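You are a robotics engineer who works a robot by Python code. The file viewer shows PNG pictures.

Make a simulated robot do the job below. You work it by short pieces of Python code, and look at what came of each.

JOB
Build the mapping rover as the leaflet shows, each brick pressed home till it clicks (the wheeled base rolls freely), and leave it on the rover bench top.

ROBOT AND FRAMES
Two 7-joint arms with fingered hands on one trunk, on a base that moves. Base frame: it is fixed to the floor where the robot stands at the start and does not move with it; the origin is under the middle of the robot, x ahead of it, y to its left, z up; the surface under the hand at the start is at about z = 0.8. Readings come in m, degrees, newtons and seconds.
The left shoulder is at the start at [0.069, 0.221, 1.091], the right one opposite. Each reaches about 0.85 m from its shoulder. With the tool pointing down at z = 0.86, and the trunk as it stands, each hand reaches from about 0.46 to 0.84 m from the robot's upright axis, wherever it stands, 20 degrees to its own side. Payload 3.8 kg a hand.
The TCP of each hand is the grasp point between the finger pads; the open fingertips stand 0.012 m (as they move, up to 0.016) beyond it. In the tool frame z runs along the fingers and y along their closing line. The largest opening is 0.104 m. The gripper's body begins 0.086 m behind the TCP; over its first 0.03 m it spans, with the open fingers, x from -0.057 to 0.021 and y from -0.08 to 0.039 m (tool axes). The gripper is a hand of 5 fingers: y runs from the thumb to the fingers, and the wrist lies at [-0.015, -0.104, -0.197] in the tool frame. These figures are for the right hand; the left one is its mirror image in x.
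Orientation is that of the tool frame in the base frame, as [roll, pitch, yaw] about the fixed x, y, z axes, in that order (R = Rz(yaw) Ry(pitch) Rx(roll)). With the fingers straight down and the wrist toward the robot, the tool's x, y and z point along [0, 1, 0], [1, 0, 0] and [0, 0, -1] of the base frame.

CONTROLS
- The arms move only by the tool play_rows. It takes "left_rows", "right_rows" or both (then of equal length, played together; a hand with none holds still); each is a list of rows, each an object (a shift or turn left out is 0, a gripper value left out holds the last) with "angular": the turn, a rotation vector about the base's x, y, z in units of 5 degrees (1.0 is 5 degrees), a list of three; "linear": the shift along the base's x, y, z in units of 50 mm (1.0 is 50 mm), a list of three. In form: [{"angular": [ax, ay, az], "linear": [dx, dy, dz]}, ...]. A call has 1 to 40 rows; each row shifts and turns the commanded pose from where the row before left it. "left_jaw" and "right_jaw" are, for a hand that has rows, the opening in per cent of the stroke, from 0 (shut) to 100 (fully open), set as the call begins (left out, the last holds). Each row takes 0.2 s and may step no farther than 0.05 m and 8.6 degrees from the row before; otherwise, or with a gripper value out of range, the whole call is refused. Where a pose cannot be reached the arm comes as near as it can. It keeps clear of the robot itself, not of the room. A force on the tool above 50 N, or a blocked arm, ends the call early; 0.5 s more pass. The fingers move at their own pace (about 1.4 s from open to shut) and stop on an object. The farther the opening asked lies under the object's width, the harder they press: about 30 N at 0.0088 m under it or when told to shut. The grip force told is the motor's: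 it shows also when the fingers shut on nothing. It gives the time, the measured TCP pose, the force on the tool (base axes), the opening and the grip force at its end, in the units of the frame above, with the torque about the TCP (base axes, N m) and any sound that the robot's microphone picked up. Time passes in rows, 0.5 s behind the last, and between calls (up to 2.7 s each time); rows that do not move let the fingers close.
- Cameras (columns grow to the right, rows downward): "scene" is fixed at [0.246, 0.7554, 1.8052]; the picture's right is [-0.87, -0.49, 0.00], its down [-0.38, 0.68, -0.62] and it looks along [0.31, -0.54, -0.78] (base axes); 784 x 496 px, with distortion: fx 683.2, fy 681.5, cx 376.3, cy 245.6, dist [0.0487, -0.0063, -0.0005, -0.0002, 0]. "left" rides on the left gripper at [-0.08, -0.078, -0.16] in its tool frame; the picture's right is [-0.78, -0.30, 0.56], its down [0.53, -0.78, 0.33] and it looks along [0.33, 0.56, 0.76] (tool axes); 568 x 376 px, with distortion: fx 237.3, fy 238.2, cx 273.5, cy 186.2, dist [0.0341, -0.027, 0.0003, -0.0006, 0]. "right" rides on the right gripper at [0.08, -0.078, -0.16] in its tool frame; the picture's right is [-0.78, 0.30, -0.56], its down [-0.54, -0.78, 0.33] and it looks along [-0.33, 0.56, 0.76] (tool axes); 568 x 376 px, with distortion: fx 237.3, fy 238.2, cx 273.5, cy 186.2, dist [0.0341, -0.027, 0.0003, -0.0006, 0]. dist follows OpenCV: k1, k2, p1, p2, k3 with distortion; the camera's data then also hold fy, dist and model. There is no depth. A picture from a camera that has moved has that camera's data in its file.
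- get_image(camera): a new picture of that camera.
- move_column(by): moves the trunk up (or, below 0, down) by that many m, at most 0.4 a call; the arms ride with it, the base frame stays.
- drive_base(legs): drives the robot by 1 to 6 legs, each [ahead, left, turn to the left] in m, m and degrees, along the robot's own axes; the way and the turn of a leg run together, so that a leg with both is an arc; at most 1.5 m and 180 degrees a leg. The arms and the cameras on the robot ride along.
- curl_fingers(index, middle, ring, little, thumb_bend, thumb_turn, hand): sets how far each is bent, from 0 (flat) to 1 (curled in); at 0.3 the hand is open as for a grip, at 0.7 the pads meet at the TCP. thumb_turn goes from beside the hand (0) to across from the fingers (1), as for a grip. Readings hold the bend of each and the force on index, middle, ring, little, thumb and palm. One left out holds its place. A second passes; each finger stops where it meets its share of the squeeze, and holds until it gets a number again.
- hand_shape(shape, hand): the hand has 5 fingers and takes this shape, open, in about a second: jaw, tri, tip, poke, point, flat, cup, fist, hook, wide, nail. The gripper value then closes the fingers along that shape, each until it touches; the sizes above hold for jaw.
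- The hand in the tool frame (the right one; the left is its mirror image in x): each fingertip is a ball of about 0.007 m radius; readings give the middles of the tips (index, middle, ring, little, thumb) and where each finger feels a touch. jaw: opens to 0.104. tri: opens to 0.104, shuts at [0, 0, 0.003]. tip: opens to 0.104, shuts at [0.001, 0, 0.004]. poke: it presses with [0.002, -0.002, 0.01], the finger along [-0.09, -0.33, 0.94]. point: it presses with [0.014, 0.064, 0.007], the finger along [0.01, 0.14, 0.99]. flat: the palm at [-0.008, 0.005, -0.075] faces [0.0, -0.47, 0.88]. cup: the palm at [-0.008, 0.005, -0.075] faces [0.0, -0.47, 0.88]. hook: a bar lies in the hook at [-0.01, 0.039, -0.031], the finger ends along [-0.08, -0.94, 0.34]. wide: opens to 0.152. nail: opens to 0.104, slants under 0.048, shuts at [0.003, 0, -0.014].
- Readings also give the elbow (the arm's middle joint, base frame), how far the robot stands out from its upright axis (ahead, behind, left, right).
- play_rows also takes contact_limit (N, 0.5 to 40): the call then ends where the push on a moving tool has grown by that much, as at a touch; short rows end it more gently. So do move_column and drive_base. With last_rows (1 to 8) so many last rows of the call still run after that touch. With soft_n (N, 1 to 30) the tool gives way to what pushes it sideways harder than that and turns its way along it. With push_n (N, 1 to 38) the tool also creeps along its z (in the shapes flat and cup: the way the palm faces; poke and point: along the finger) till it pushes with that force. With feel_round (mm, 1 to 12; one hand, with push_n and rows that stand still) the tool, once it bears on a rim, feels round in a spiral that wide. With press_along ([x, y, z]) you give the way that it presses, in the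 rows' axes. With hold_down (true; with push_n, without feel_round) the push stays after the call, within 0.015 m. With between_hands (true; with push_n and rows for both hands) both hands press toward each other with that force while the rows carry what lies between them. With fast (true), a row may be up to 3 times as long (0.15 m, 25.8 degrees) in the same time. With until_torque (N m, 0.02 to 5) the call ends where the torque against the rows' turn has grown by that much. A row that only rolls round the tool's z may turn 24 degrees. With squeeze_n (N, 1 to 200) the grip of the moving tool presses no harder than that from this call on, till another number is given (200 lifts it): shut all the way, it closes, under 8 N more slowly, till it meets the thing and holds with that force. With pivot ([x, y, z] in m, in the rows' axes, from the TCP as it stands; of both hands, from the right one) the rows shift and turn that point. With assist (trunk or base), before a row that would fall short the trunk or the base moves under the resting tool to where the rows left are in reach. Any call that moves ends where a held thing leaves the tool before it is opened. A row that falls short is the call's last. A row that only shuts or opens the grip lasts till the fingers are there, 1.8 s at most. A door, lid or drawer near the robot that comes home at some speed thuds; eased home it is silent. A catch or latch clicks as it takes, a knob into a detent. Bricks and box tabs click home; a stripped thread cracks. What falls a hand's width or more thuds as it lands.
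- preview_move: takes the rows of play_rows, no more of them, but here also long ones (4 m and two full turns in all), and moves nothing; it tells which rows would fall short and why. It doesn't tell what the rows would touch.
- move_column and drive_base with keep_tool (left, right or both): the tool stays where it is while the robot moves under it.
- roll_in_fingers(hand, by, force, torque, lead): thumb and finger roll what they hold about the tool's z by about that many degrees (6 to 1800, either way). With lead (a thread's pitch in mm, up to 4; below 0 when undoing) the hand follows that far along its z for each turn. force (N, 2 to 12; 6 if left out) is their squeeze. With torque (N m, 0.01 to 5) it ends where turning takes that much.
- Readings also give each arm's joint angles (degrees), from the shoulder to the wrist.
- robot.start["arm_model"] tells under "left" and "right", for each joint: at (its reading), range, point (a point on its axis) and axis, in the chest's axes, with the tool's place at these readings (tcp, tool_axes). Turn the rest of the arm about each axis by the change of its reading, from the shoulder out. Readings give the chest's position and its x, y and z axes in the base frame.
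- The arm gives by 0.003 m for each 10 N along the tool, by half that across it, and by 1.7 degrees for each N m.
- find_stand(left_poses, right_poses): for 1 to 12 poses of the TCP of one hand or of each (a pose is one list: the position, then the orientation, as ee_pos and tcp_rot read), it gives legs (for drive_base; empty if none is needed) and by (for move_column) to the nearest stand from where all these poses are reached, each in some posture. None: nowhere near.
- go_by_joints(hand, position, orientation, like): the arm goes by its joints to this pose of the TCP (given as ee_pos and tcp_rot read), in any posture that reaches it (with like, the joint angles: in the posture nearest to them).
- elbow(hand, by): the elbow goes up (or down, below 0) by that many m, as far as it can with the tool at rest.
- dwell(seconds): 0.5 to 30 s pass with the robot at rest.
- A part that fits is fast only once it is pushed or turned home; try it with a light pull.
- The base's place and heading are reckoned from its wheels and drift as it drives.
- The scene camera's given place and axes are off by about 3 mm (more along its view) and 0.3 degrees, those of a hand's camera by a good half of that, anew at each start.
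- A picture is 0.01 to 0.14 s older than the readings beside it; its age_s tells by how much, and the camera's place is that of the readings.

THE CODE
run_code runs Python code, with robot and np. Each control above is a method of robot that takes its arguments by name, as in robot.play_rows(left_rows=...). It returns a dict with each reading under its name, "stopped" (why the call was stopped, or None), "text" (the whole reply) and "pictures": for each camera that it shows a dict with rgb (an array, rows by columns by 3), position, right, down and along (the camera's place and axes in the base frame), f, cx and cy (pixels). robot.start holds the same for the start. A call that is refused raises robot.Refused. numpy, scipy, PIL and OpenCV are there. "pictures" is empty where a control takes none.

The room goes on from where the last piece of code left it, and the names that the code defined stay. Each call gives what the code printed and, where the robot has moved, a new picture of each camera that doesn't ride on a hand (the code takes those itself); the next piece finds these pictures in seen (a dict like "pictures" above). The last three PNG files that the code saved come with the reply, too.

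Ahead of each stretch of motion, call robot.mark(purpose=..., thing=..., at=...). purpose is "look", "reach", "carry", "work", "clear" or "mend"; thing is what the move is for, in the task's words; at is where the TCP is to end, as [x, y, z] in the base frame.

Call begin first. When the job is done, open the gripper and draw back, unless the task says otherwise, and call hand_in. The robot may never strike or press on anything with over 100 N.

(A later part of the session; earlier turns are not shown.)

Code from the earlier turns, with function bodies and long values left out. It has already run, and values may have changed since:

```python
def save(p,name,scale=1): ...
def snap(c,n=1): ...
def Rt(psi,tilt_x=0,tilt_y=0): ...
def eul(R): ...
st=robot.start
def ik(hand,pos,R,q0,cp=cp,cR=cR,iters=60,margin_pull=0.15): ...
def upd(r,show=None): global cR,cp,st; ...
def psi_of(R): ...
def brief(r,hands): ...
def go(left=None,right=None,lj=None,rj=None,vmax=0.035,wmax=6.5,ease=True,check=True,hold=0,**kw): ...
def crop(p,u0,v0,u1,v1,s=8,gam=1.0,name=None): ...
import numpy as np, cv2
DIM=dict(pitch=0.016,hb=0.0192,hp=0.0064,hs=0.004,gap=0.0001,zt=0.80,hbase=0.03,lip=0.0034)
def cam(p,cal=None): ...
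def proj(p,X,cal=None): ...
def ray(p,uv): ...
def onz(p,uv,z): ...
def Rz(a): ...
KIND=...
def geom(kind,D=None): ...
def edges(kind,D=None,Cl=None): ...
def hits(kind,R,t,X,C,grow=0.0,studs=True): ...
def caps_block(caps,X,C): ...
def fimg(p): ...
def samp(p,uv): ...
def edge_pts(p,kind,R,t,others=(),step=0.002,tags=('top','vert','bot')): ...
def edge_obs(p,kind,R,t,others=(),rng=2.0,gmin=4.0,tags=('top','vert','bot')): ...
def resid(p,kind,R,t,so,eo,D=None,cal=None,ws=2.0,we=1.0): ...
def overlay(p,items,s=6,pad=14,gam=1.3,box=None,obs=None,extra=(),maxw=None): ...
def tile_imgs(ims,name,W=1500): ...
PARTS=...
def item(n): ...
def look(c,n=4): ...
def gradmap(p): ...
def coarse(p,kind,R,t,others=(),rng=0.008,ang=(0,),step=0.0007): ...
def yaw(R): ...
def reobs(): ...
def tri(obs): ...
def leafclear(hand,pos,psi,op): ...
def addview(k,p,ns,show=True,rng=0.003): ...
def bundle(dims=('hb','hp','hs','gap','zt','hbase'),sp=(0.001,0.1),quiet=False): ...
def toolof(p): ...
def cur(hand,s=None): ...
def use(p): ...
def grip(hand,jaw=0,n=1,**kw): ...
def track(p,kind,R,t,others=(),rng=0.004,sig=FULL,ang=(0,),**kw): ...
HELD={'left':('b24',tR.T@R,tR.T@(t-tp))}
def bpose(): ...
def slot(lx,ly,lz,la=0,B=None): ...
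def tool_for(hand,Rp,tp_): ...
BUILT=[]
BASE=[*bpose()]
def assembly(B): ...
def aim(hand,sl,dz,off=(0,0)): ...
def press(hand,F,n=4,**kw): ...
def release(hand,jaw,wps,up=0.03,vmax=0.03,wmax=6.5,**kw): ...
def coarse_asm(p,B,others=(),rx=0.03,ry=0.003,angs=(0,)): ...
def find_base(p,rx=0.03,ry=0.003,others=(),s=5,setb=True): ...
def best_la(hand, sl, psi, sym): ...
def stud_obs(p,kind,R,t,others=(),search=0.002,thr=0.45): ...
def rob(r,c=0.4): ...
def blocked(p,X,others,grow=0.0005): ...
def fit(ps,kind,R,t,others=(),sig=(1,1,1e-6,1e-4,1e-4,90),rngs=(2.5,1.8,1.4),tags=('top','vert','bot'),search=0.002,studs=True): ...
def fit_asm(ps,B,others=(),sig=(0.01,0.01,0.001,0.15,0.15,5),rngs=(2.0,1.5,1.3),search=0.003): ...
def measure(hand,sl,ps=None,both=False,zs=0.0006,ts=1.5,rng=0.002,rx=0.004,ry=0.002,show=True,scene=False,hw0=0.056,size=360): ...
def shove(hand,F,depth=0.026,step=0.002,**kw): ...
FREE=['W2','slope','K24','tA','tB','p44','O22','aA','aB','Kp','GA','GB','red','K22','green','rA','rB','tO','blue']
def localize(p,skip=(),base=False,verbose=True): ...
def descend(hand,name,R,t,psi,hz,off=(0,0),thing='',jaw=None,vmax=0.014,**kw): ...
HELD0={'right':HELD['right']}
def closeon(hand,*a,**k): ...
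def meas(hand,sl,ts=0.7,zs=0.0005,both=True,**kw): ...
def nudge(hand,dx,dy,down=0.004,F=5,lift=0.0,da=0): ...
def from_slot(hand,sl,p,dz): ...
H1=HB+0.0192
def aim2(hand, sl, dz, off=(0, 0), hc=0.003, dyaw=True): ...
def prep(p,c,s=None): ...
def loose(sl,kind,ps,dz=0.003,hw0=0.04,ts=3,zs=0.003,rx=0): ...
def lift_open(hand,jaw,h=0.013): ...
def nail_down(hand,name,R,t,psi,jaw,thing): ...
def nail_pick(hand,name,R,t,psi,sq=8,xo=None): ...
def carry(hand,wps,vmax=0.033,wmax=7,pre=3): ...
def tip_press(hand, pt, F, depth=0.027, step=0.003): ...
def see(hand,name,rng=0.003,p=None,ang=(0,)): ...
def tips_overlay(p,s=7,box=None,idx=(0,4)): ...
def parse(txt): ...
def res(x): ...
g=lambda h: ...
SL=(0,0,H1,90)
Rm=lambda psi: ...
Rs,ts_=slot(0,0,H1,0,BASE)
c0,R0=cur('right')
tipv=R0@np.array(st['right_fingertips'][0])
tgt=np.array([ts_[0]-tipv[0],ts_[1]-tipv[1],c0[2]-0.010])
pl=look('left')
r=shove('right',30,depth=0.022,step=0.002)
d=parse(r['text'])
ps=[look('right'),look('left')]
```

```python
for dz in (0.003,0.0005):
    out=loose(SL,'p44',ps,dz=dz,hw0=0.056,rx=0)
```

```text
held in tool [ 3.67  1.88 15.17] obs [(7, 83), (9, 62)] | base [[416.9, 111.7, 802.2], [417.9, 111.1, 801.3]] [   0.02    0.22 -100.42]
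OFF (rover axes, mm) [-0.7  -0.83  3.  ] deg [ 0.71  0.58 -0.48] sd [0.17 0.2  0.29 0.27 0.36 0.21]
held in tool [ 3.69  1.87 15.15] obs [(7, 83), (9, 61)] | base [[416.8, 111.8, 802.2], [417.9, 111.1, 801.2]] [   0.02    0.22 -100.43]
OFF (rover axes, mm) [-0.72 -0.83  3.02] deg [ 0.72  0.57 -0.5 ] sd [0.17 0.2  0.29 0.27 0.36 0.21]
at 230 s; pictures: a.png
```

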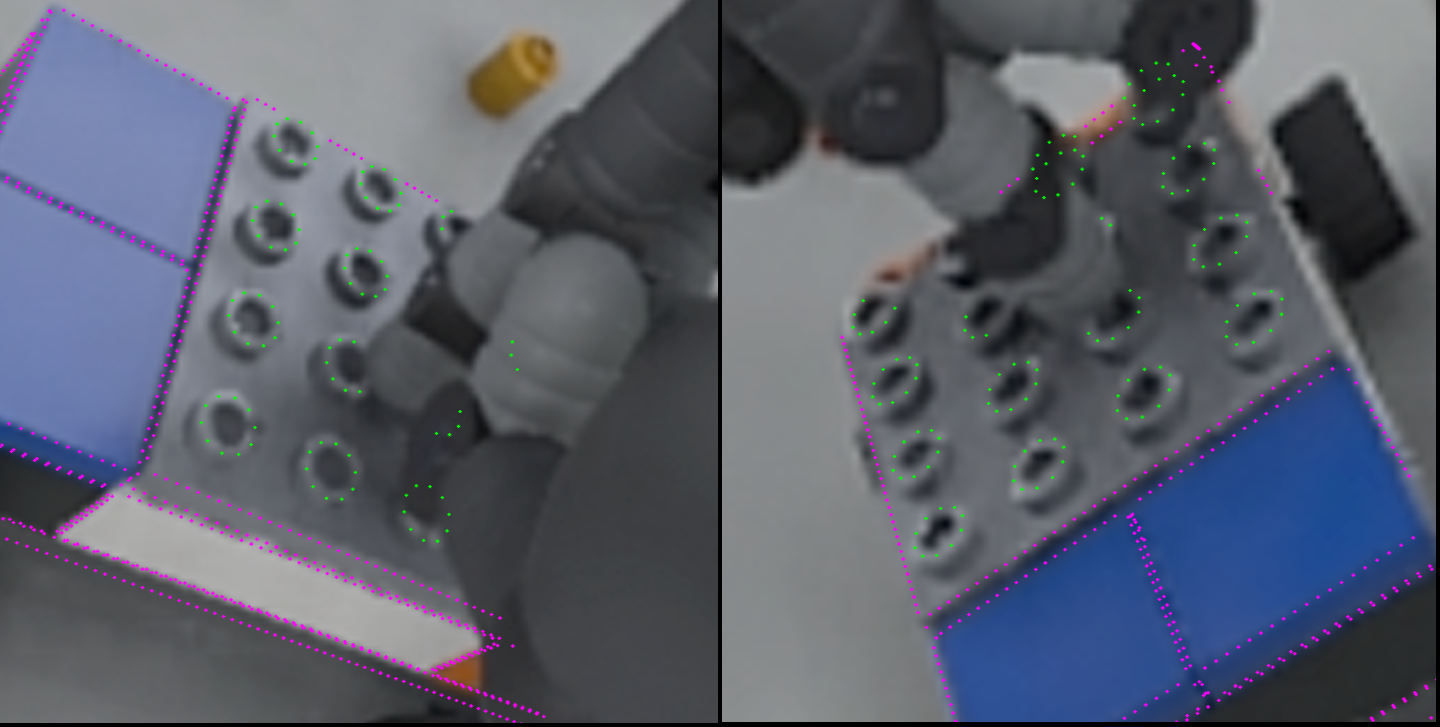

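```python
r=shove('right',39,depth=0.032,step=0.0016)
d=parse(r['text']); print(d.get('heard'), d['right_fingertips'][0], d.get('right_touch'))
ps=[look('right'),look('left')]
out=loose(SL,'p44',ps,dz=0.0015,hw0=0.056,rx=0.004)
out=loose(SL,'p44',ps,dz=0.0015,hw0=0.056,rx=0)
```

```text
t=233.2 stopped=stopped in row 15 (right hand): the force on the tool changed by as much as was asked; the commanded pose now lies on the row's line, as far along as the tool got
 right pos [0.4114, 0.1126, 0.869] rot [165.5, -1.6, 73.7] psi -16.7 F [1.7, -0.7, 3.8] T [0.03, -0.01, -0.03] open 0.0 grip 0.2 ff [5.6, 0.1, 0.0, 0.0, 0.0, 0.0]
   tips [[0.0041, -0.0015, 0.003], [-0.0091, -0.0038, -0.0469], [0.0059, -0.0035, -0.0409]] q [119, -5, -96, 112, 59, -112, 128]
  >> right_touch: [[0.0023, -0.0033, 0.0064], -, -, -, -]
  >> right joints allow a turn about the tool's z of: [60.0, -280.0]
  >> stopped in row 15 (right hand): the force on the tool changed by as much as was asked; the commanded pose now lies on the row's line, as far along as the tool got
None [0.0041, -0.0015, 0.003] [[0.0023, -0.0033, 0.0064], -, -, -, -]
held in tool [-0.16  1.03 17.09] obs [(3, 82), (7, 65)] | base [[417.5, 113.6, 801.5], [418.1, 113.2, 802.0]] [   0.02    0.1  -100.51]
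OFF (rover axes, mm) [ 3.28 -0.14  0.07] deg [-0.58 -2.27 -0.86] sd [0.25 0.22 0.33 0.39 0.36 0.27]
held in tool [ 3.27  0.97 14.91] obs [(6, 85), (9, 92)] | base [[417.3, 113.4, 801.9], [417.8, 113.1, 801.2]] [   0.02    0.12 -100.56]
OFF (rover axes, mm) [-0.32 -0.22  1.76] deg [ 2.64 -0.15  0.07] sd [0.17 0.19 0.27 0.26 0.34 0.2 ]
at 234 s; pictures: scene, a.png
```

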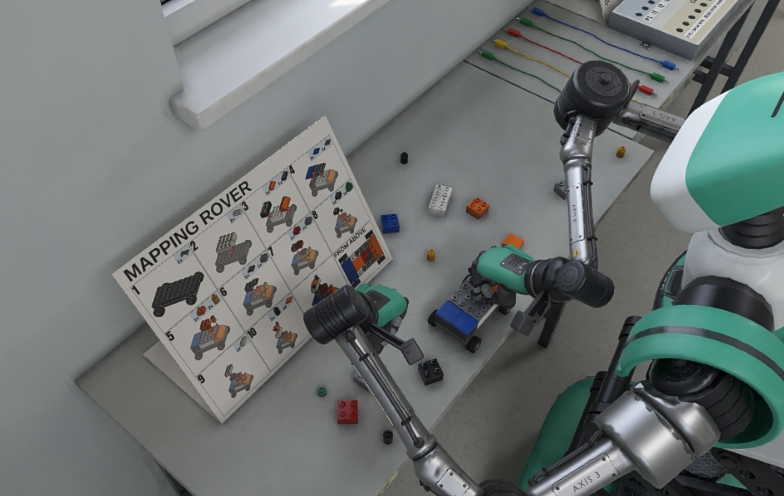

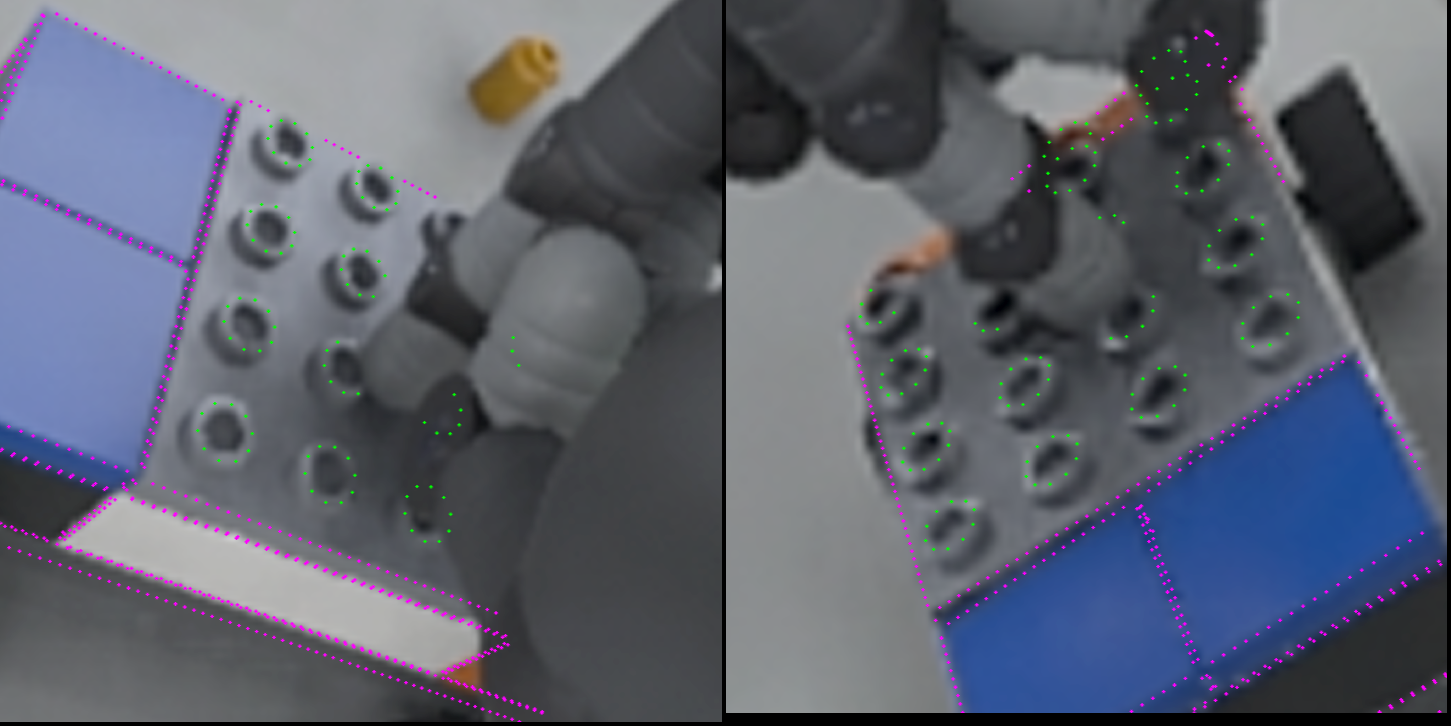

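```python
use(ps[0])
c0,R0=cur('right'); Rn=Rt(-15.6,-11)
Rs,ts_=slot(0,0.018,H1,0,BASE)
tipv=Rn@np.array([0.003,-0.001,0.003])
tgt=np.array([ts_[0]-tipv[0],ts_[1]-tipv[1],c0[2]])
print(c0,tgt)
robot.mark(purpose='work',thing='grey 4x4 plate',at=[float(tgt[0]),float(tgt[1]),float(tgt[2]-0.003)])
r=go(right=[(c0+[0.001,0,0.008],R0),((c0+tgt)/2+[0,0,0.012],Rn),(tgt+[0,0,0.007],Rn)],vmax=0.008)
r=shove('right',37,depth=0.036,step=0.002)
d=parse(r['text']); print(d.get('heard'), d['right_fingertips'][0], d.get('right_touch'))
ps=[look('right'),look('left')]
out=loose(SL,'p44',ps,dz=0.0005,hw0=0.056,rx=0.004)
out=loose(SL,'p44',ps,dz=0.0005,hw0=0.056,rx=0)
```

```text
[0.41166661 0.11153073 0.86904884] [0.43453703 0.10703556 0.86904884]
t=235.3 stopped=None
 right pos [0.4346, 0.1068, 0.8727] rot [169.2, 0.1, 74.7] psi -15.3 F [0.6, -0.7, 4.6] T [-0.03, -0.02, 0.03] open 0.0 grip 0.1 ff [3.9, 0.0, 0.1, 0.0, 0.0, 0.0]
   tips [[0.0032, -0.0006, 0.0023], [-0.0091, -0.0038, -0.0469], [0.0059, -0.0035, -0.0409]] q [121, -2, -97, 109, 63, -105, 123]
  >> right_touch: [[-0.001, 0.0032, 0.0093], -, -, -, -]
  >> right joints allow a turn about the tool's z of: [70.0, -270.0]
t=238.5 stopped=stopped in row 13 (right hand): the force on the tool changed by as much as was asked; the commanded pose now lies on the row's line, as far along as the tool got
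 right pos [0.4356, 0.1083, 0.8712] rot [168.7, -0.3, 74.4] psi -15.7 F [1.1, -0.6, 2.0] T [0.01, -0.05, -0.05] open 0.0 grip 0.2 ff [3.2, 0.0, 0.0, 0.0, 0.1, 0.1]
   tips [[0.0026, 0.003, 0.0041], [-0.0091, -0.0038, -0.0469], [0.0059, -0.0035, -0.0409]] q [119, -2, -95, 109, 60, -108, 122]
  >> right_touch: [[-0.0031, 0.0054, 0.0107], -, -, -, -]
  >> right joints allow a turn about the tool's z of: [70.0, -270.0]
  >> stopped in row 13 (right hand): the force on the tool changed by as much as was asked; the commanded pose now lies on the row's line, as far along as the tool got
None [0.0026, 0.003, 0.0041] [[-0.0031, 0.0054, 0.0107], -, -, -, -]
held in tool [ -0.81 -22.43  13.34] obs [(10, 91), (11, 54)] | base [[417.1, 112.5, 802.4], [417.7, 111.9, 801.2]] [  -0.03    0.03 -100.56]
OFF (rover axes, mm) [-0.16 -0.29  0.54] deg [-0.9  -0.15 -0.13] sd [0.18 0.12 0.24 0.27 0.26 0.16]
held in tool [ -0.81 -22.44  13.34] obs [(10, 91), (11, 54)] | base [[417.1, 112.5, 802.4], [417.7, 111.8, 801.2]] [  -0.03    0.03 -100.56]
OFF (rover axes, mm) [-0.15 -0.3   0.53] deg [-0.93 -0.16 -0.14] sd [0.18 0.12 0.24 0.27 0.26 0.16]
at 239 s; pictures: scene, a.png
```

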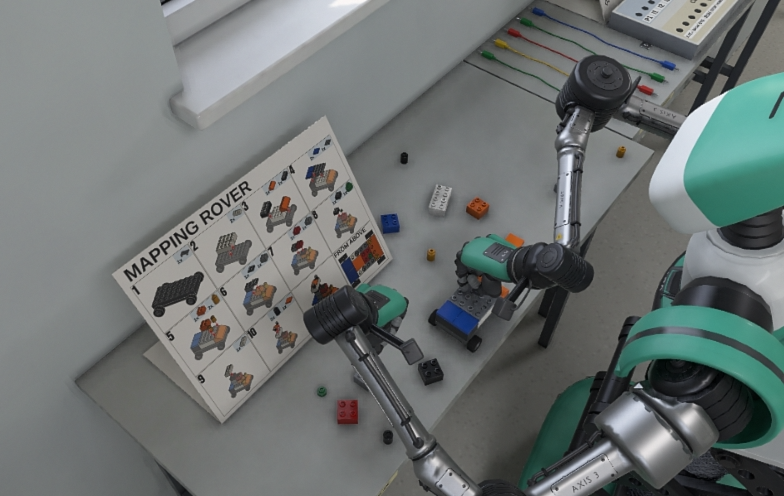

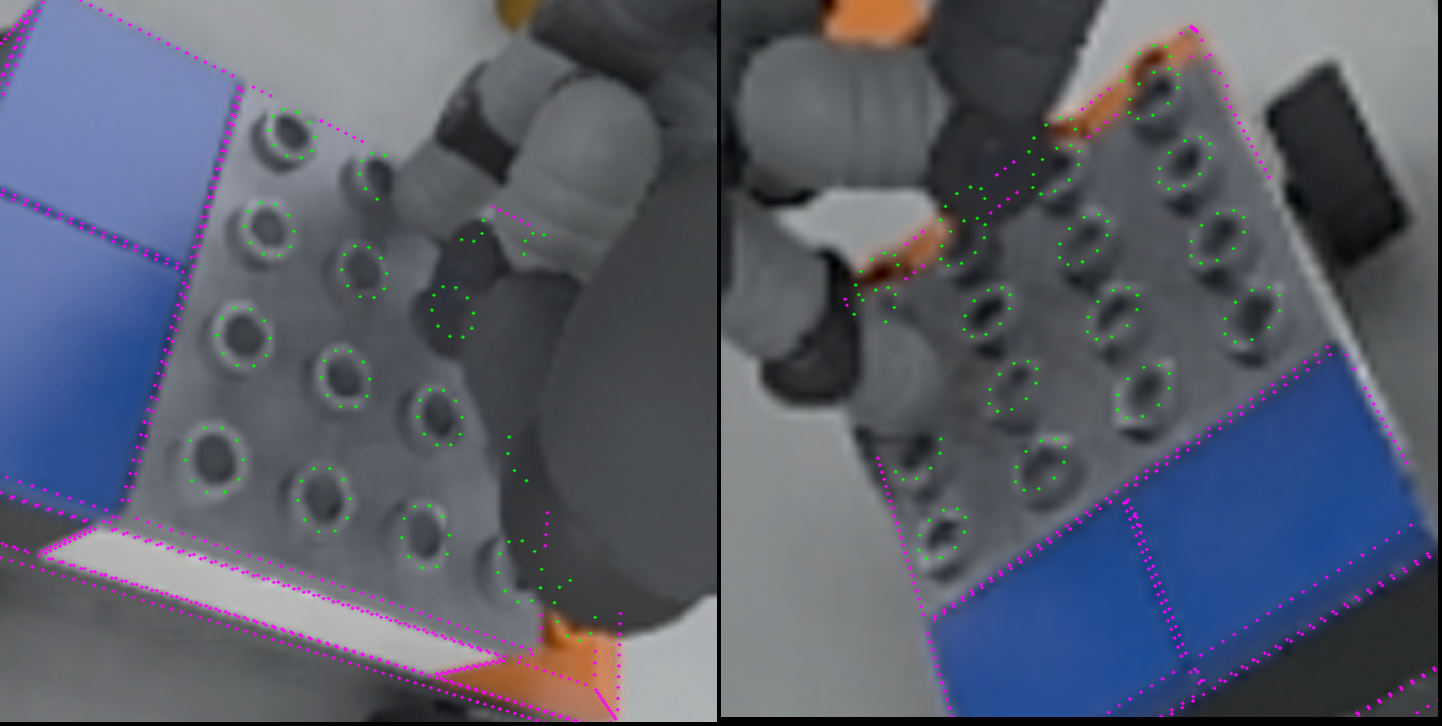

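```python
use(ps[0])
c0,R0=cur('right'); Rn=Rt(-15.6,-8)
Rs,ts_=slot(0,-0.013,H1,0,BASE)
tipv=Rn@np.array([0.003,-0.001,0.003])
tgt=np.array([ts_[0]-tipv[0],ts_[1]-tipv[1],c0[2]])
print(c0,tgt)
robot.mark(purpose='work',thing='grey 4x4 plate',at=[float(tgt[0]),float(tgt[1]),float(tgt[2]-0.003)])
r=go(right=[(c0+[-0.001,0,0.008],R0),((c0+tgt)/2+[0,0,0.012],Rn),(tgt+[0,0,0.007],Rn)],vmax=0.009)
r=shove('right',39,depth=0.038,step=0.002)
d=parse(r['text']); print(d.get('heard'), d['right_fingertips'][0], d.get('right_touch'))
ps=[look('right'),look('left')]
out=loose(SL,'p44',ps,dz=0.0005,hw0=0.056,rx=0.004)
out=loose(SL,'p44',ps,dz=0.0005,hw0=0.056,rx=0)
```

```text
[0.43577455 0.10812799 0.87155701] [0.40409543 0.11176375 0.87155701]
t=240.7 stopped=None
 right pos [0.4016, 0.1115, 0.8756] rot [172.5, 0.1, 74.8] psi -15.2 F [0.4, -0.6, 0.9] T [-0.03, -0.01, 0.02] open 0.0 grip 0.0 ff [0.1, 0.0, 0.0, 0.1, 0.1, 0.1]
   tips [[0.0034, 0.0008, 0.0041], [-0.0091, -0.0038, -0.0469], [0.0059, -0.0035, -0.0409]] q [123, -2, -95, 112, 68, -106, 126]
  >> right joints allow a turn about the tool's z of: [70.0, -270.0]
t=243.8 stopped=stopped in row 13 (right hand): the force on the tool changed by as much as was asked; the commanded pose now lies on the row's line, as far along as the tool got
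 right pos [0.4035, 0.1109, 0.8732] rot [171.6, -0.3, 74.6] psi -15.4 F [1.5, 0.2, 7.0] T [-0.05, -0.06, 0.02] open 0.0 grip 0.0 ff [7.0, 0.0, 0.0, 0.0, 0.1, 0.1]
   tips [[0.0028, 0.0027, 0.0036], [-0.0091, -0.0038, -0.0469], [0.0059, -0.0035, -0.0409]] q [121, -3, -95, 112, 66, -107, 126]
  >> right_touch: [[-0.0034, 0.0055, 0.011], -, -, -, -]
  >> right joints allow a turn about the tool's z of: [70.0, -270.0]
  >> heard: click
  >> stopped in row 13 (right hand): the force on the tool changed by as much as was asked; the commanded pose now lies on the row's line, as far along as the tool got
click [0.0028, 0.0027, 0.0036] [[-0.0034, 0.0055, 0.011], -, -, -, -]
held in tool [ 2.82  9.43 20.31] obs [(7, 83), (12, 66)] | base [[416.8, 110.0, 801.8], [417.1, 109.9, 801.7]] [   0.04    0.11 -100.6 ]
OFF (rover axes, mm) [-0.36 -0.08  0.19] deg [0.17 0.31 0.2 ] sd [0.17 0.18 0.27 0.23 0.25 0.19]
held in tool [ 2.8   9.43 20.35] obs [(7, 83), (12, 66)] | base [[416.8, 110.0, 801.8], [417.1, 109.8, 801.6]] [   0.04    0.11 -100.6 ]
OFF (rover axes, mm) [-0.37 -0.1   0.21] deg [0.14 0.31 0.19] sd [0.17 0.18 0.27 0.23 0.25 0.19]
at 244 s; pictures: scene, a.png
```

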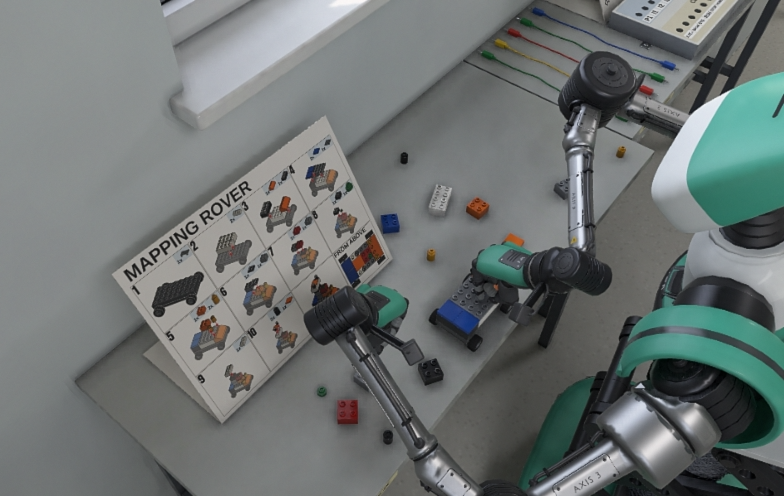

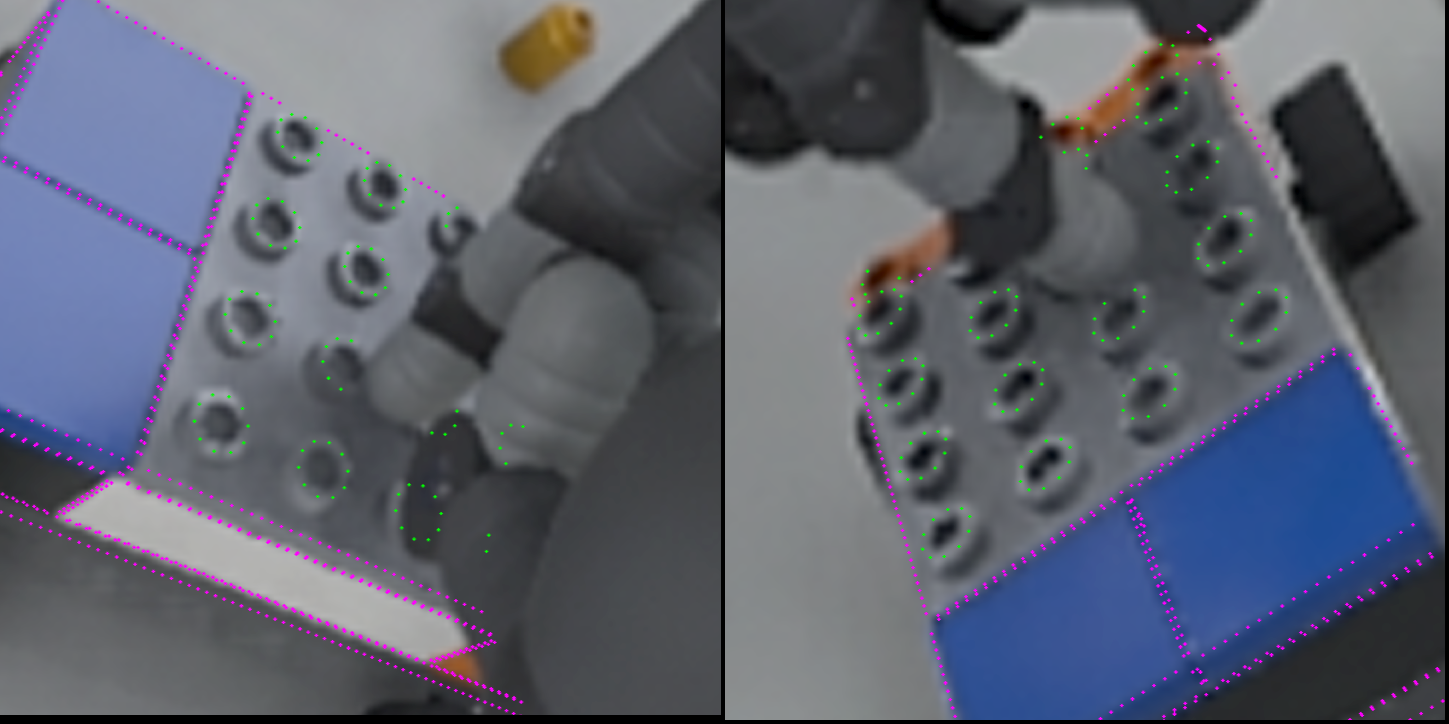

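```python
BUILT.append(('p44','p44',0,0,H1,0)); HELD.pop('right',None)
print(BASE, FREE)
def chest(dz):
    pit=np.radians(11.8-82*dz); return np.array([0.030-0.36*dz,0,1.1+dz]), np.array([[np.cos(pit),0,np.sin(pit)],[0,1,0],[-np.sin(pit),0,np.cos(pit)]])
zt=DIM['zt']
qL=st['left_joint angles']; qR=st['right_joint angles']
def chk(hand,pos,psi,dz,q0,back=0):
    cp,cR=chest(dz); q=np.array(q0,float)
    out=ik(hand,np.array(pos)+[back,0,0],Rt(psi),q,cp,cR,iters=150)
    return out
for hand,q0,psis in (('left',qL,(-10,-100,-190)),('right',qR,(-10,80))):
  for psi in psis:
    for z in (0.88,0.93,0.96):
        s=''
        for dz in (0,0.05,0.1):
            q,err,mg,el=chk(hand,[0.418,0.11,z],psi,dz,q0)
            s+=f' | {np.round(q).astype(int)} e{err*1000:.0f} m{mg:.0f}'
        print(hand,psi,z,s)
```

```text
[array([[-0.18391968,  0.98294073, -0.00103845],
       [-0.98293935, -0.18392131, -0.00178515],
       [-0.00194569,  0.00069241,  0.99999787]]), array([0.41684423, 0.11000378, 0.80176145])] ['W2', 'O22', 'aA', 'aB', 'Kp', 'GA', 'GB', 'red', 'K22', 'green', 'rA', 'rB', 'tO', 'blue']
left -10 0.88  | [ 77  59 -70 142  47 -85  68] e0 m2 | [ 54  55 -61 137  35 -84  62] e0 m7 | [ 36  49 -54 130  25 -79  55] e0 m14
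left -10 0.93  | [ 96  60 -76 141  60 -85  70] e0 m3 | [ 72  58 -68 138  47 -85  66] e0 m6 | [ 50  53 -60 133  35 -82  60] e0 m11
left -10 0.96  | [105  60 -79 140  67 -85  70] e0 m4 | [ 83  58 -73 138  54 -85  68] e0 m6 | [ 60  55 -65 134  42 -83  62] e0 m10
left -100 0.88  | [ 70  56 -56 115 104 -77 -47] e0 m29 | [ 60  53 -57 110  99 -75 -52] e0 m34 | [ 51  49 -57 103  95 -73 -58] e0 m41
left -100 0.93  | [ 80  56 -59 115 110 -80 -44] e0 m29 | [ 68  54 -59 111 104 -77 -49] e0 m33 | [ 58  51 -58 105  99 -76 -54] e0 m39
left -100 0.96  | [ 86  56 -60 114 114 -81 -43] e0 m30 | [ 74  54 -60 111 108 -79 -47] e0 m33 | [ 63  52 -60 106 103 -77 -52] e0 m38
left -190 0.88  | [ 118   28 -113   93  132  -99 -132] e0 m16 | [ 107   26 -114   86  127  -98 -136] e0 m17 | [  95   22 -113   78  121  -96 -139] e0 m19
left -190 0.93  | [ 125   28 -114   92  137 -103 -132] e0 m12 | [ 114   26 -114   88  132 -100 -135] e0 m15 | [ 102   23 -114   81  127  -99 -138] e0 m16
left -190 0.96  | [ 128   28 -114   91  140 -106 -132] e0 m9 | [ 118   26 -115   88  135 -103 -135] e0 m12 | [ 106   24 -115   82  130 -100 -138] e0 m15
right -10 0.88  | [ 121    1 -106  108   71  -86  119] e0 m24 | [ 106    1 -107  104   60  -87  118] e0 m24 | [  90    2 -107   98   49  -87  114] e0 m25
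right -10 0.93  | [ 129    2 -103  108   78  -86  116] e0 m25 | [ 116    1 -106  105   69  -86  116] e0 m24 | [ 100    2 -107  101   59  -86  114] e0 m25
right -10 0.96  | [ 133    3 -101  107   83  -87  113] e0 m26 | [ 121    2 -105  105   74  -85  115] e0 m25 | [ 106    2 -106  102   64  -85  114] e0 m25
right 80 0.88  | [104  25 -95 108  88 -49   4] e0 m36 | [ 96  23 -99 103  86 -44   0] e0 m41 | [ 118    2 -139   96  -23   10  135] e0 m8
right 80 0.93  | [107  25 -90 108  93 -54   4] e0 m36 | [100  24 -96 104  91 -48   0] e0 m40 | [  92   22 -100   99   89  -43   -4] e0 m45
right 80 0.96  | [109  25 -87 107  96 -57   3] e0 m37 | [102  24 -93 104  94 -51   0] e0 m40 | [ 95  23 -98 100  92 -46  -4] e0 m44
at 244 s; pictures: none, as the robot has not moved
```

```python
robot.mark(purpose='clear',thing='grey 4x4 plate',at=[0.4035,0.111,0.92])
r=robot.move_column(by=0.05,keep_tool='left'); upd(r); brief(r,['left','right'])
r=robot.hand_shape(shape='tip',hand='right'); upd(r); brief(r,['right'])
p,R,t,im=see('right','aA'); print(t, KIND['r11'])
save(p,'r.png',2); tile_imgs([im],'o.png')
```

```text
t=245.3 stopped=None
 left pos [0.4987, 0.2759, 0.8853] rot [-179.5, 0.0, -2.2] psi -92.2 F [-0.3, 0.8, 0.1] T [0.03, 0.0, 0.01] open 0.0 grip 8.3 ff [0.0, 0.0, 0.1, 0.0, 0.0, 0.0]
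   tips [[-0.0036, 0.0023, -0.0142], [0.0081, -0.0018, -0.0589], [-0.002, -0.0075, -0.0158]] q [56, 55, -27, 92, 99, -98, -65]
 right pos [0.4015, 0.1118, 0.9184] rot [172.3, 0.1, 74.9] psi -15.1 F [0.4, 0.6, 0.1] T [-0.03, 0.0, 0.0] open 0.0 grip 0.1 ff [0.0, 0.0, 0.1, 0.1, 0.0, 0.1]
   tips [[0.0026, -0.0002, 0.0034], [-0.0091, -0.0038, -0.0469], [0.0059, -0.0035, -0.0409]] q [102, -1, -89, 110, 52, -115, 116]
t=246.2 stopped=None
 right pos [0.401, 0.1118, 0.9187] rot [172.3, 0.0, 74.9] psi -15.1 F [0.3, 0.0, -0.9] T [-0.03, 0.01, -0.03] open 0.0966 grip 0.1 ff [0.0, 0.0, 0.0, 0.1, 0.0, 0.1]
   tips [[-0.0006, 0.0563, 0.0028], [-0.0091, -0.0038, -0.0469], [-0.0002, -0.0561, 0.0034]] q [102, -1, -89, 110, 52, -115, 116]
loc ['Kp', 'GA', 'K22'] [ 1.03  0.37 -0.01 -0.02 -0.   -0.17] sd [0.37 0.43 0.47]
aA shift [-0.2 -0. ] 0.0 (0.12, [0], [36]) in tool [-39.9 131.1 135.9] psi -15.2
[0.53427121 0.03297381 0.80191544] (1, 1, 'hb', 'round')
at 248 s; pictures: scene, r.png, o.png
```

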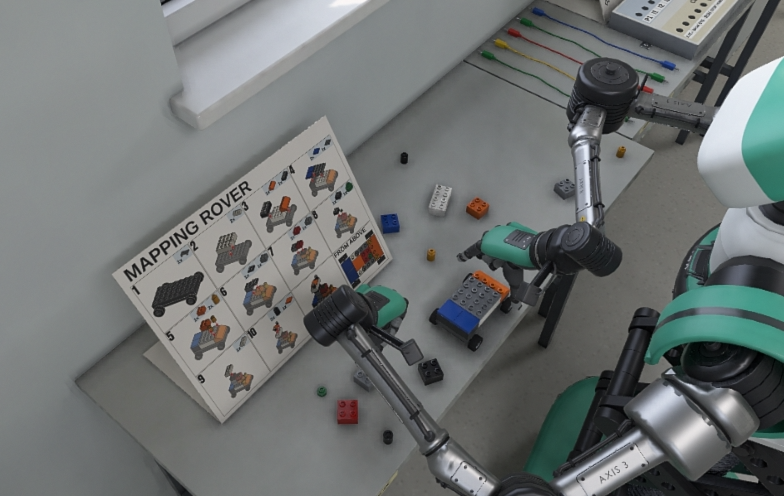

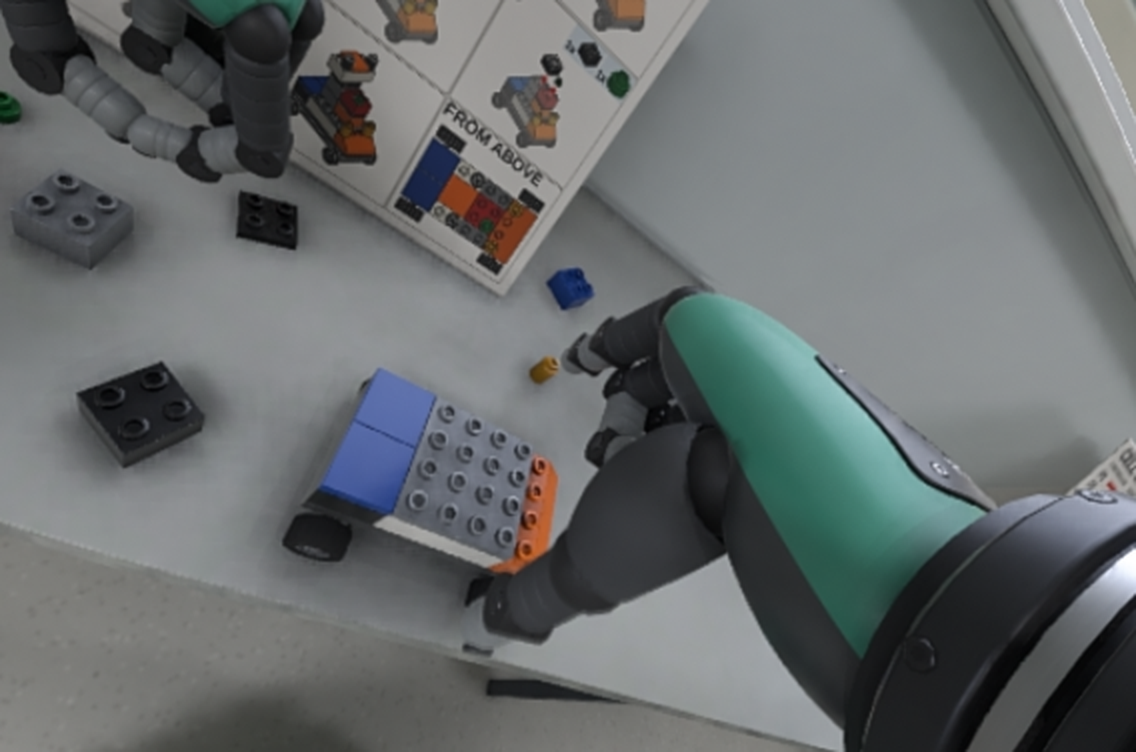

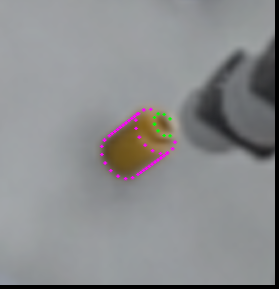

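```python
psi=-10.5
robot.mark(purpose='reach',thing='amber round brick',at=[float(t[0]),float(t[1]),zt+0.019])
r=go(right=[(np.array([0.47,0.07,0.91]),Rt(-12,-3)),(t+[-0.003,0.002,0.058],Rt(psi)),(t+[0,0,0.040],Rt(psi))],rj=32,vmax=0.03)
p,R,t,im=see('right','aA'); print(t, st['right_fingertips'])
save(p,'r.png',2); tile_imgs([im],'o.png')
```

```text
t=250.4 stopped=None
 right pos [0.5321, 0.0334, 0.8404] rot [-179.8, 0.0, 79.5] psi -10.5 F [-0.4, -0.1, 0.0] T [-0.01, 0.05, 0.01] open 0.0345 grip 0.1 ff [0.0, 0.1, 0.0, 0.1, 0.1, 0.0]
   tips [[0.0006, 0.0241, 0.0041], [-0.0091, -0.0038, -0.0469], [0.0, -0.0244, 0.0027]] q [101, 18, -97, 100, 51, -86, 97]
  >> right joints allow a turn about the tool's z of: [110.0, -180.0]
loc ['O22', 'blue'] [ 0.13  0.22 -0.54  0.03  0.03  0.06] sd [0.49 0.4  0.42]
aA shift [ 0.  -0.2] 0.0 (0.2, [1], [36]) in tool [ 0.8  2.8 38.7] psi -10.4
[0.53454317 0.03279007 0.80191544] [[0.0006, 0.0241, 0.0041], [-0.0091, -0.0038, -0.0469], [-0.0253, -0.007, -0.0557], [-0.036, -0.0083, -0.0623], [0.0, -0.0244, 0.0027]]
at 250 s; pictures: scene, r.png, o.png
```

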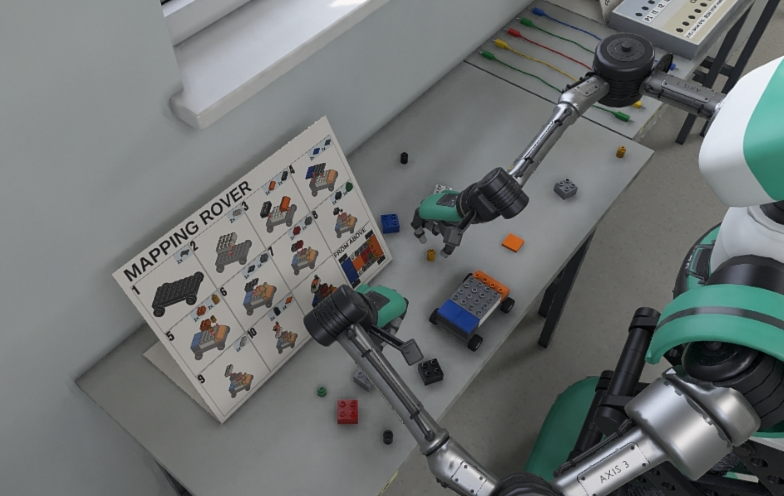

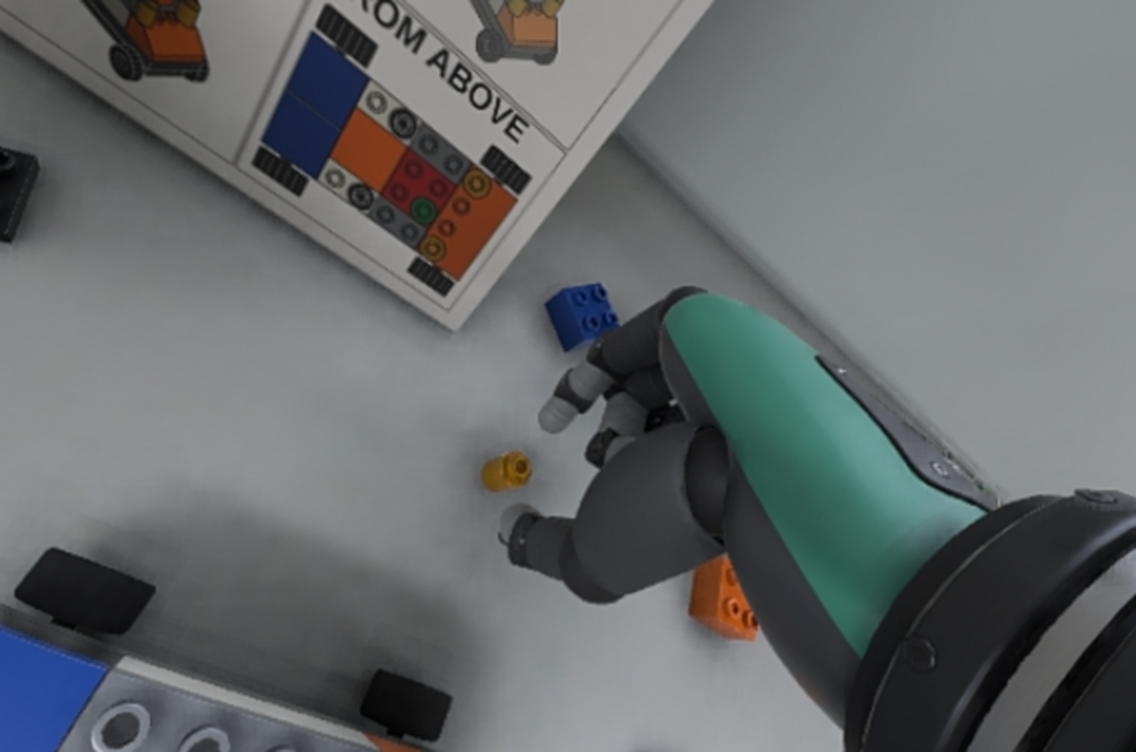

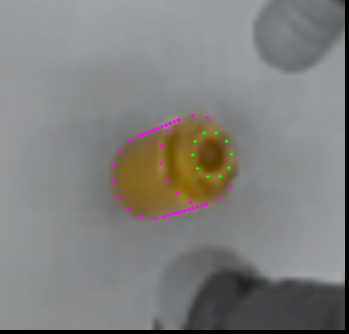

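```python
def pinch_round(hand,name,t,psi,hz=0.018,sq=14,xo=0.0005):
    Rg=Rt(psi); sx=1 if hand=='right' else -1
    tg=t+np.array([0,0,hz])-Rg@np.array([sx*xo,0,0])
    r=go(**{hand:[(tg+[0,0,0.008],Rg),(tg,Rg)]},vmax=0.008)
    p,R,t,im=see(hand,name,rng=0.001)
    Pt,Rl=toolof(p); e=Rl.T@(t-Pt)
    if abs(e[0]-sx*xo)>0.0012 or abs(e[1])>0.002:
        print('recentre',e)
        tg=t+np.array([0,0,hz])-Rg@np.array([sx*xo,0,0])
        r=go(**{hand:[(tg,Rg)]},vmax=0.004)
        p,R,t,im=see(hand,name,rng=0.001)
    r=grip(hand,0,1,squeeze_n=sq)
    p=look(hand); localize(p,skip=(name,))
    o=track(p,PARTS[name][0],R,t,rng=0.002,sig=(0.002,0.002,0.0007,4,4,0.01))
    Pt,Rl=toolof(p); R2,t2=o[0],o[1]
    print('held',np.round(Rl.T@(t2-Pt)*1000,1),np.round(eul(R2),1),o[-1])
    HELD[hand]=(PARTS[name][0],Rl.T@R2,Rl.T@(t2-Pt)); HELD0[hand]=HELD[hand]; use(p)
    if name in FREE: FREE.remove(name)
    tile_imgs([im,overlay(p,[(PARTS[name][0],R2,t2)],s=8)],'o.png')
    return p
p=pinch_round('right','aA',t,psi)
```

```text
t=251.8 stopped=None
 right pos [0.5367, 0.0326, 0.8208] rot [-179.8, 0.0, 79.5] psi -10.5 F [-0.8, 0.1, 0.2] T [-0.01, 0.01, 0.01] open 0.0347 grip 0.2 ff [0.0, 0.1, 0.0, 0.1, 0.0, 0.0]
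   tips [[0.0006, 0.0241, 0.0041], [-0.0091, -0.0038, -0.0469], [0.0, -0.0244, 0.0027]] q [99, 17, -98, 98, 49, -84, 97]
  >> right joints allow a turn about the tool's z of: [110.0, -170.0]
loc ['blue'] [-0.77 -0.31 -0.5  -0.    0.08 -0.05] sd [0.6  0.53 0.59]
aA shift [-0.4 -0.5] 0.0 (0.17, [1], [36]) in tool [-0.2 -2.1 19.5] psi -10.5
recentre [-0.00021203 -0.00206461  0.01952322]
t=252.6 stopped=None
 right pos [0.5349, 0.0313, 0.8204] rot [179.6, -0.1, 79.5] psi -10.5 F [0.4, -1.1, 0.3] T [-0.02, -0.01, -0.03] open 0.0347 grip 0.0 ff [0.0, 0.1, 0.0, 0.0, 0.0, 0.0]
   tips [[0.0006, 0.0241, 0.0041], [-0.0091, -0.0038, -0.0469], [0.0, -0.0244, 0.0027]] q [99, 17, -99, 99, 48, -84, 98]
  >> right joints allow a turn about the tool's z of: [110.0, -170.0]
loc ['blue'] [-1.01  0.22 -1.12  0.07  0.13 -0.04] sd [0.6  0.53 0.59]
aA shift [-0.7 -0.3] 0.0 (0.16, [1], [34]) in tool [ 1.4 -0.7 18. ] psi -10.5
t=254.3 stopped=None
 right pos [0.535, 0.0316, 0.82] rot [179.6, -0.1, 79.5] psi -10.5 F [0.3, 0.1, -0.3] T [0.01, 0.04, 0.01] open 0.0154 grip 14.2 ff [7.7, 0.1, 0.0, 0.0, 7.7, 0.1]
   tips [[0.0016, 0.0128, 0.0034], [-0.009, -0.0044, -0.0494], [-0.0003, -0.0123, 0.002]] q [99, 17, -99, 99, 48, -84, 98]
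  >> left_mean force: [0.28, 0.22, -0.17]
  >> right_mean force: [0.13, 0.06, -0.05]
  >> right_touch: [[-0.0005, 0.0091, 0.0025], -, -, -, [0.001, -0.0067, 0.0015]]
  >> right joints allow a turn about the tool's z of: [110.0, -170.0]
loc ['blue'] [-1.03  0.24 -1.22  0.07  0.14 -0.04] sd [0.59 0.53 0.58]
held [ 1.1  0.5 17.6] [2.3 1.6 0. ] (0.08, [0], [19])
at 254 s; pictures: scene, o.png
```

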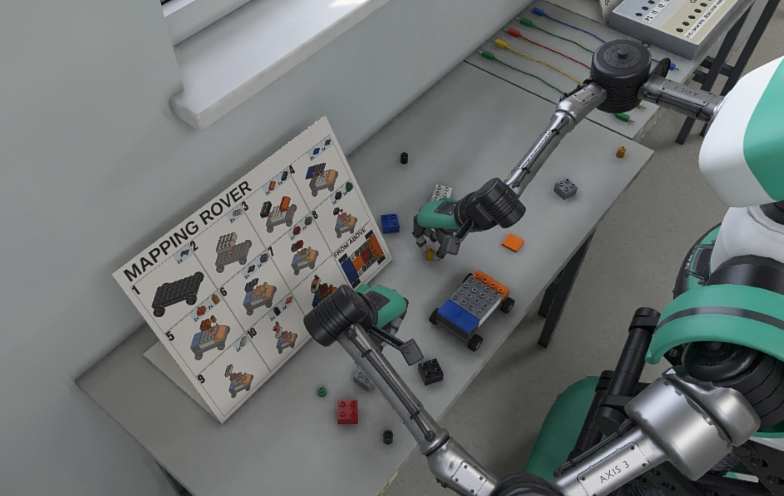

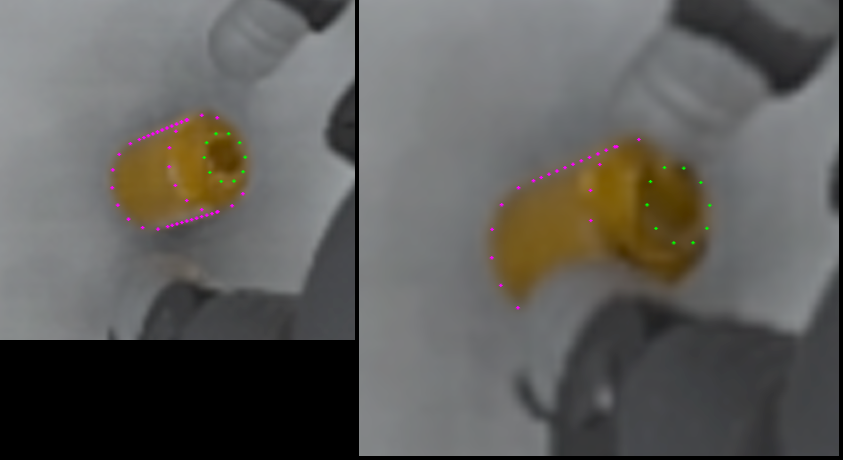

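```python
o=fit(p,'r11',np.eye(3),t,sig=(0.002,0.002,0.0003,1,1,0.01),studs=True)
Pt,Rl=toolof(p); R2,t2=Rz(yaw(BASE[0])+90),o[1]; print(np.round(Rl.T@(t2-Pt)*1000,1),o[-1],eul(o[0]))
HELD['right']=('r11',Rl.T@R2,Rl.T@(t2-Pt)); HELD0['right']=HELD['right']
SL=(0.040,0.024,H1,90)
pos,Rr=aim('right',SL,0.012,off=(0.001,0)); print(pos,psi_of(Rr),eul(Rr))
robot.mark(purpose='carry',thing='amber round brick',at=[float(x) for x in pos-[0,0,0.012]])
c0=cur('right')[0]
r=go(right=[(c0+[0,0,0.02],Rr),(c0+[-0.02,0.008,0.06],Rr),(pos+[0.02,-0.008,0.010],Rr),(pos,Rr)],vmax=0.025)
ps,e,ea=meas('right',SL,ts=3,zs=0.0006,rng=0,rx=0.002,hw0=0.035)
```

```text
[ 1.   0.7 17.5] (0.06, [0], [19]) [0.40426832 0.11249563 0.00039688]
[0.43185305 0.06429935 0.88242648] -10.447880047513136 [179.56618526  -0.08241236  79.55274395]
t=256.4 stopped=None
 right pos [0.4319, 0.0653, 0.8822] rot [179.5, -0.1, 79.5] psi -10.5 F [-0.3, -0.1, -0.1] T [0.0, 0.02, -0.03] open 0.0144 grip 14.9 ff [11.3, 0.1, 0.0, 0.1, 11.3, 0.0]
   tips [[0.0016, 0.0128, 0.0034], [-0.008, -0.0023, -0.0591], [-0.0003, -0.0123, 0.002]] q [102, 13, -93, 114, 54, -100, 109]
  >> right_touch: [[0.001, 0.0082, 0.0018], -, -, -, [0.0008, -0.0065, 0.0015]]
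  >> right joints allow a turn about the tool's z of: [80.0, -260.0]
held in tool [ 1.26  0.72 17.05] obs [(0, 19), (1, 20)] | base [[416.5, 109.4, 801.9], [417.0, 108.9, 801.0]] [   0.02    0.27 -100.41]
OFF (rover axes, mm) [ 0.15  0.41 12.01] deg [-0.42 -0.17  0.  ] sd [0.41 0.34 0.3  1.03 1.44 0.06]
at 256 s; pictures: scene, a.png
```

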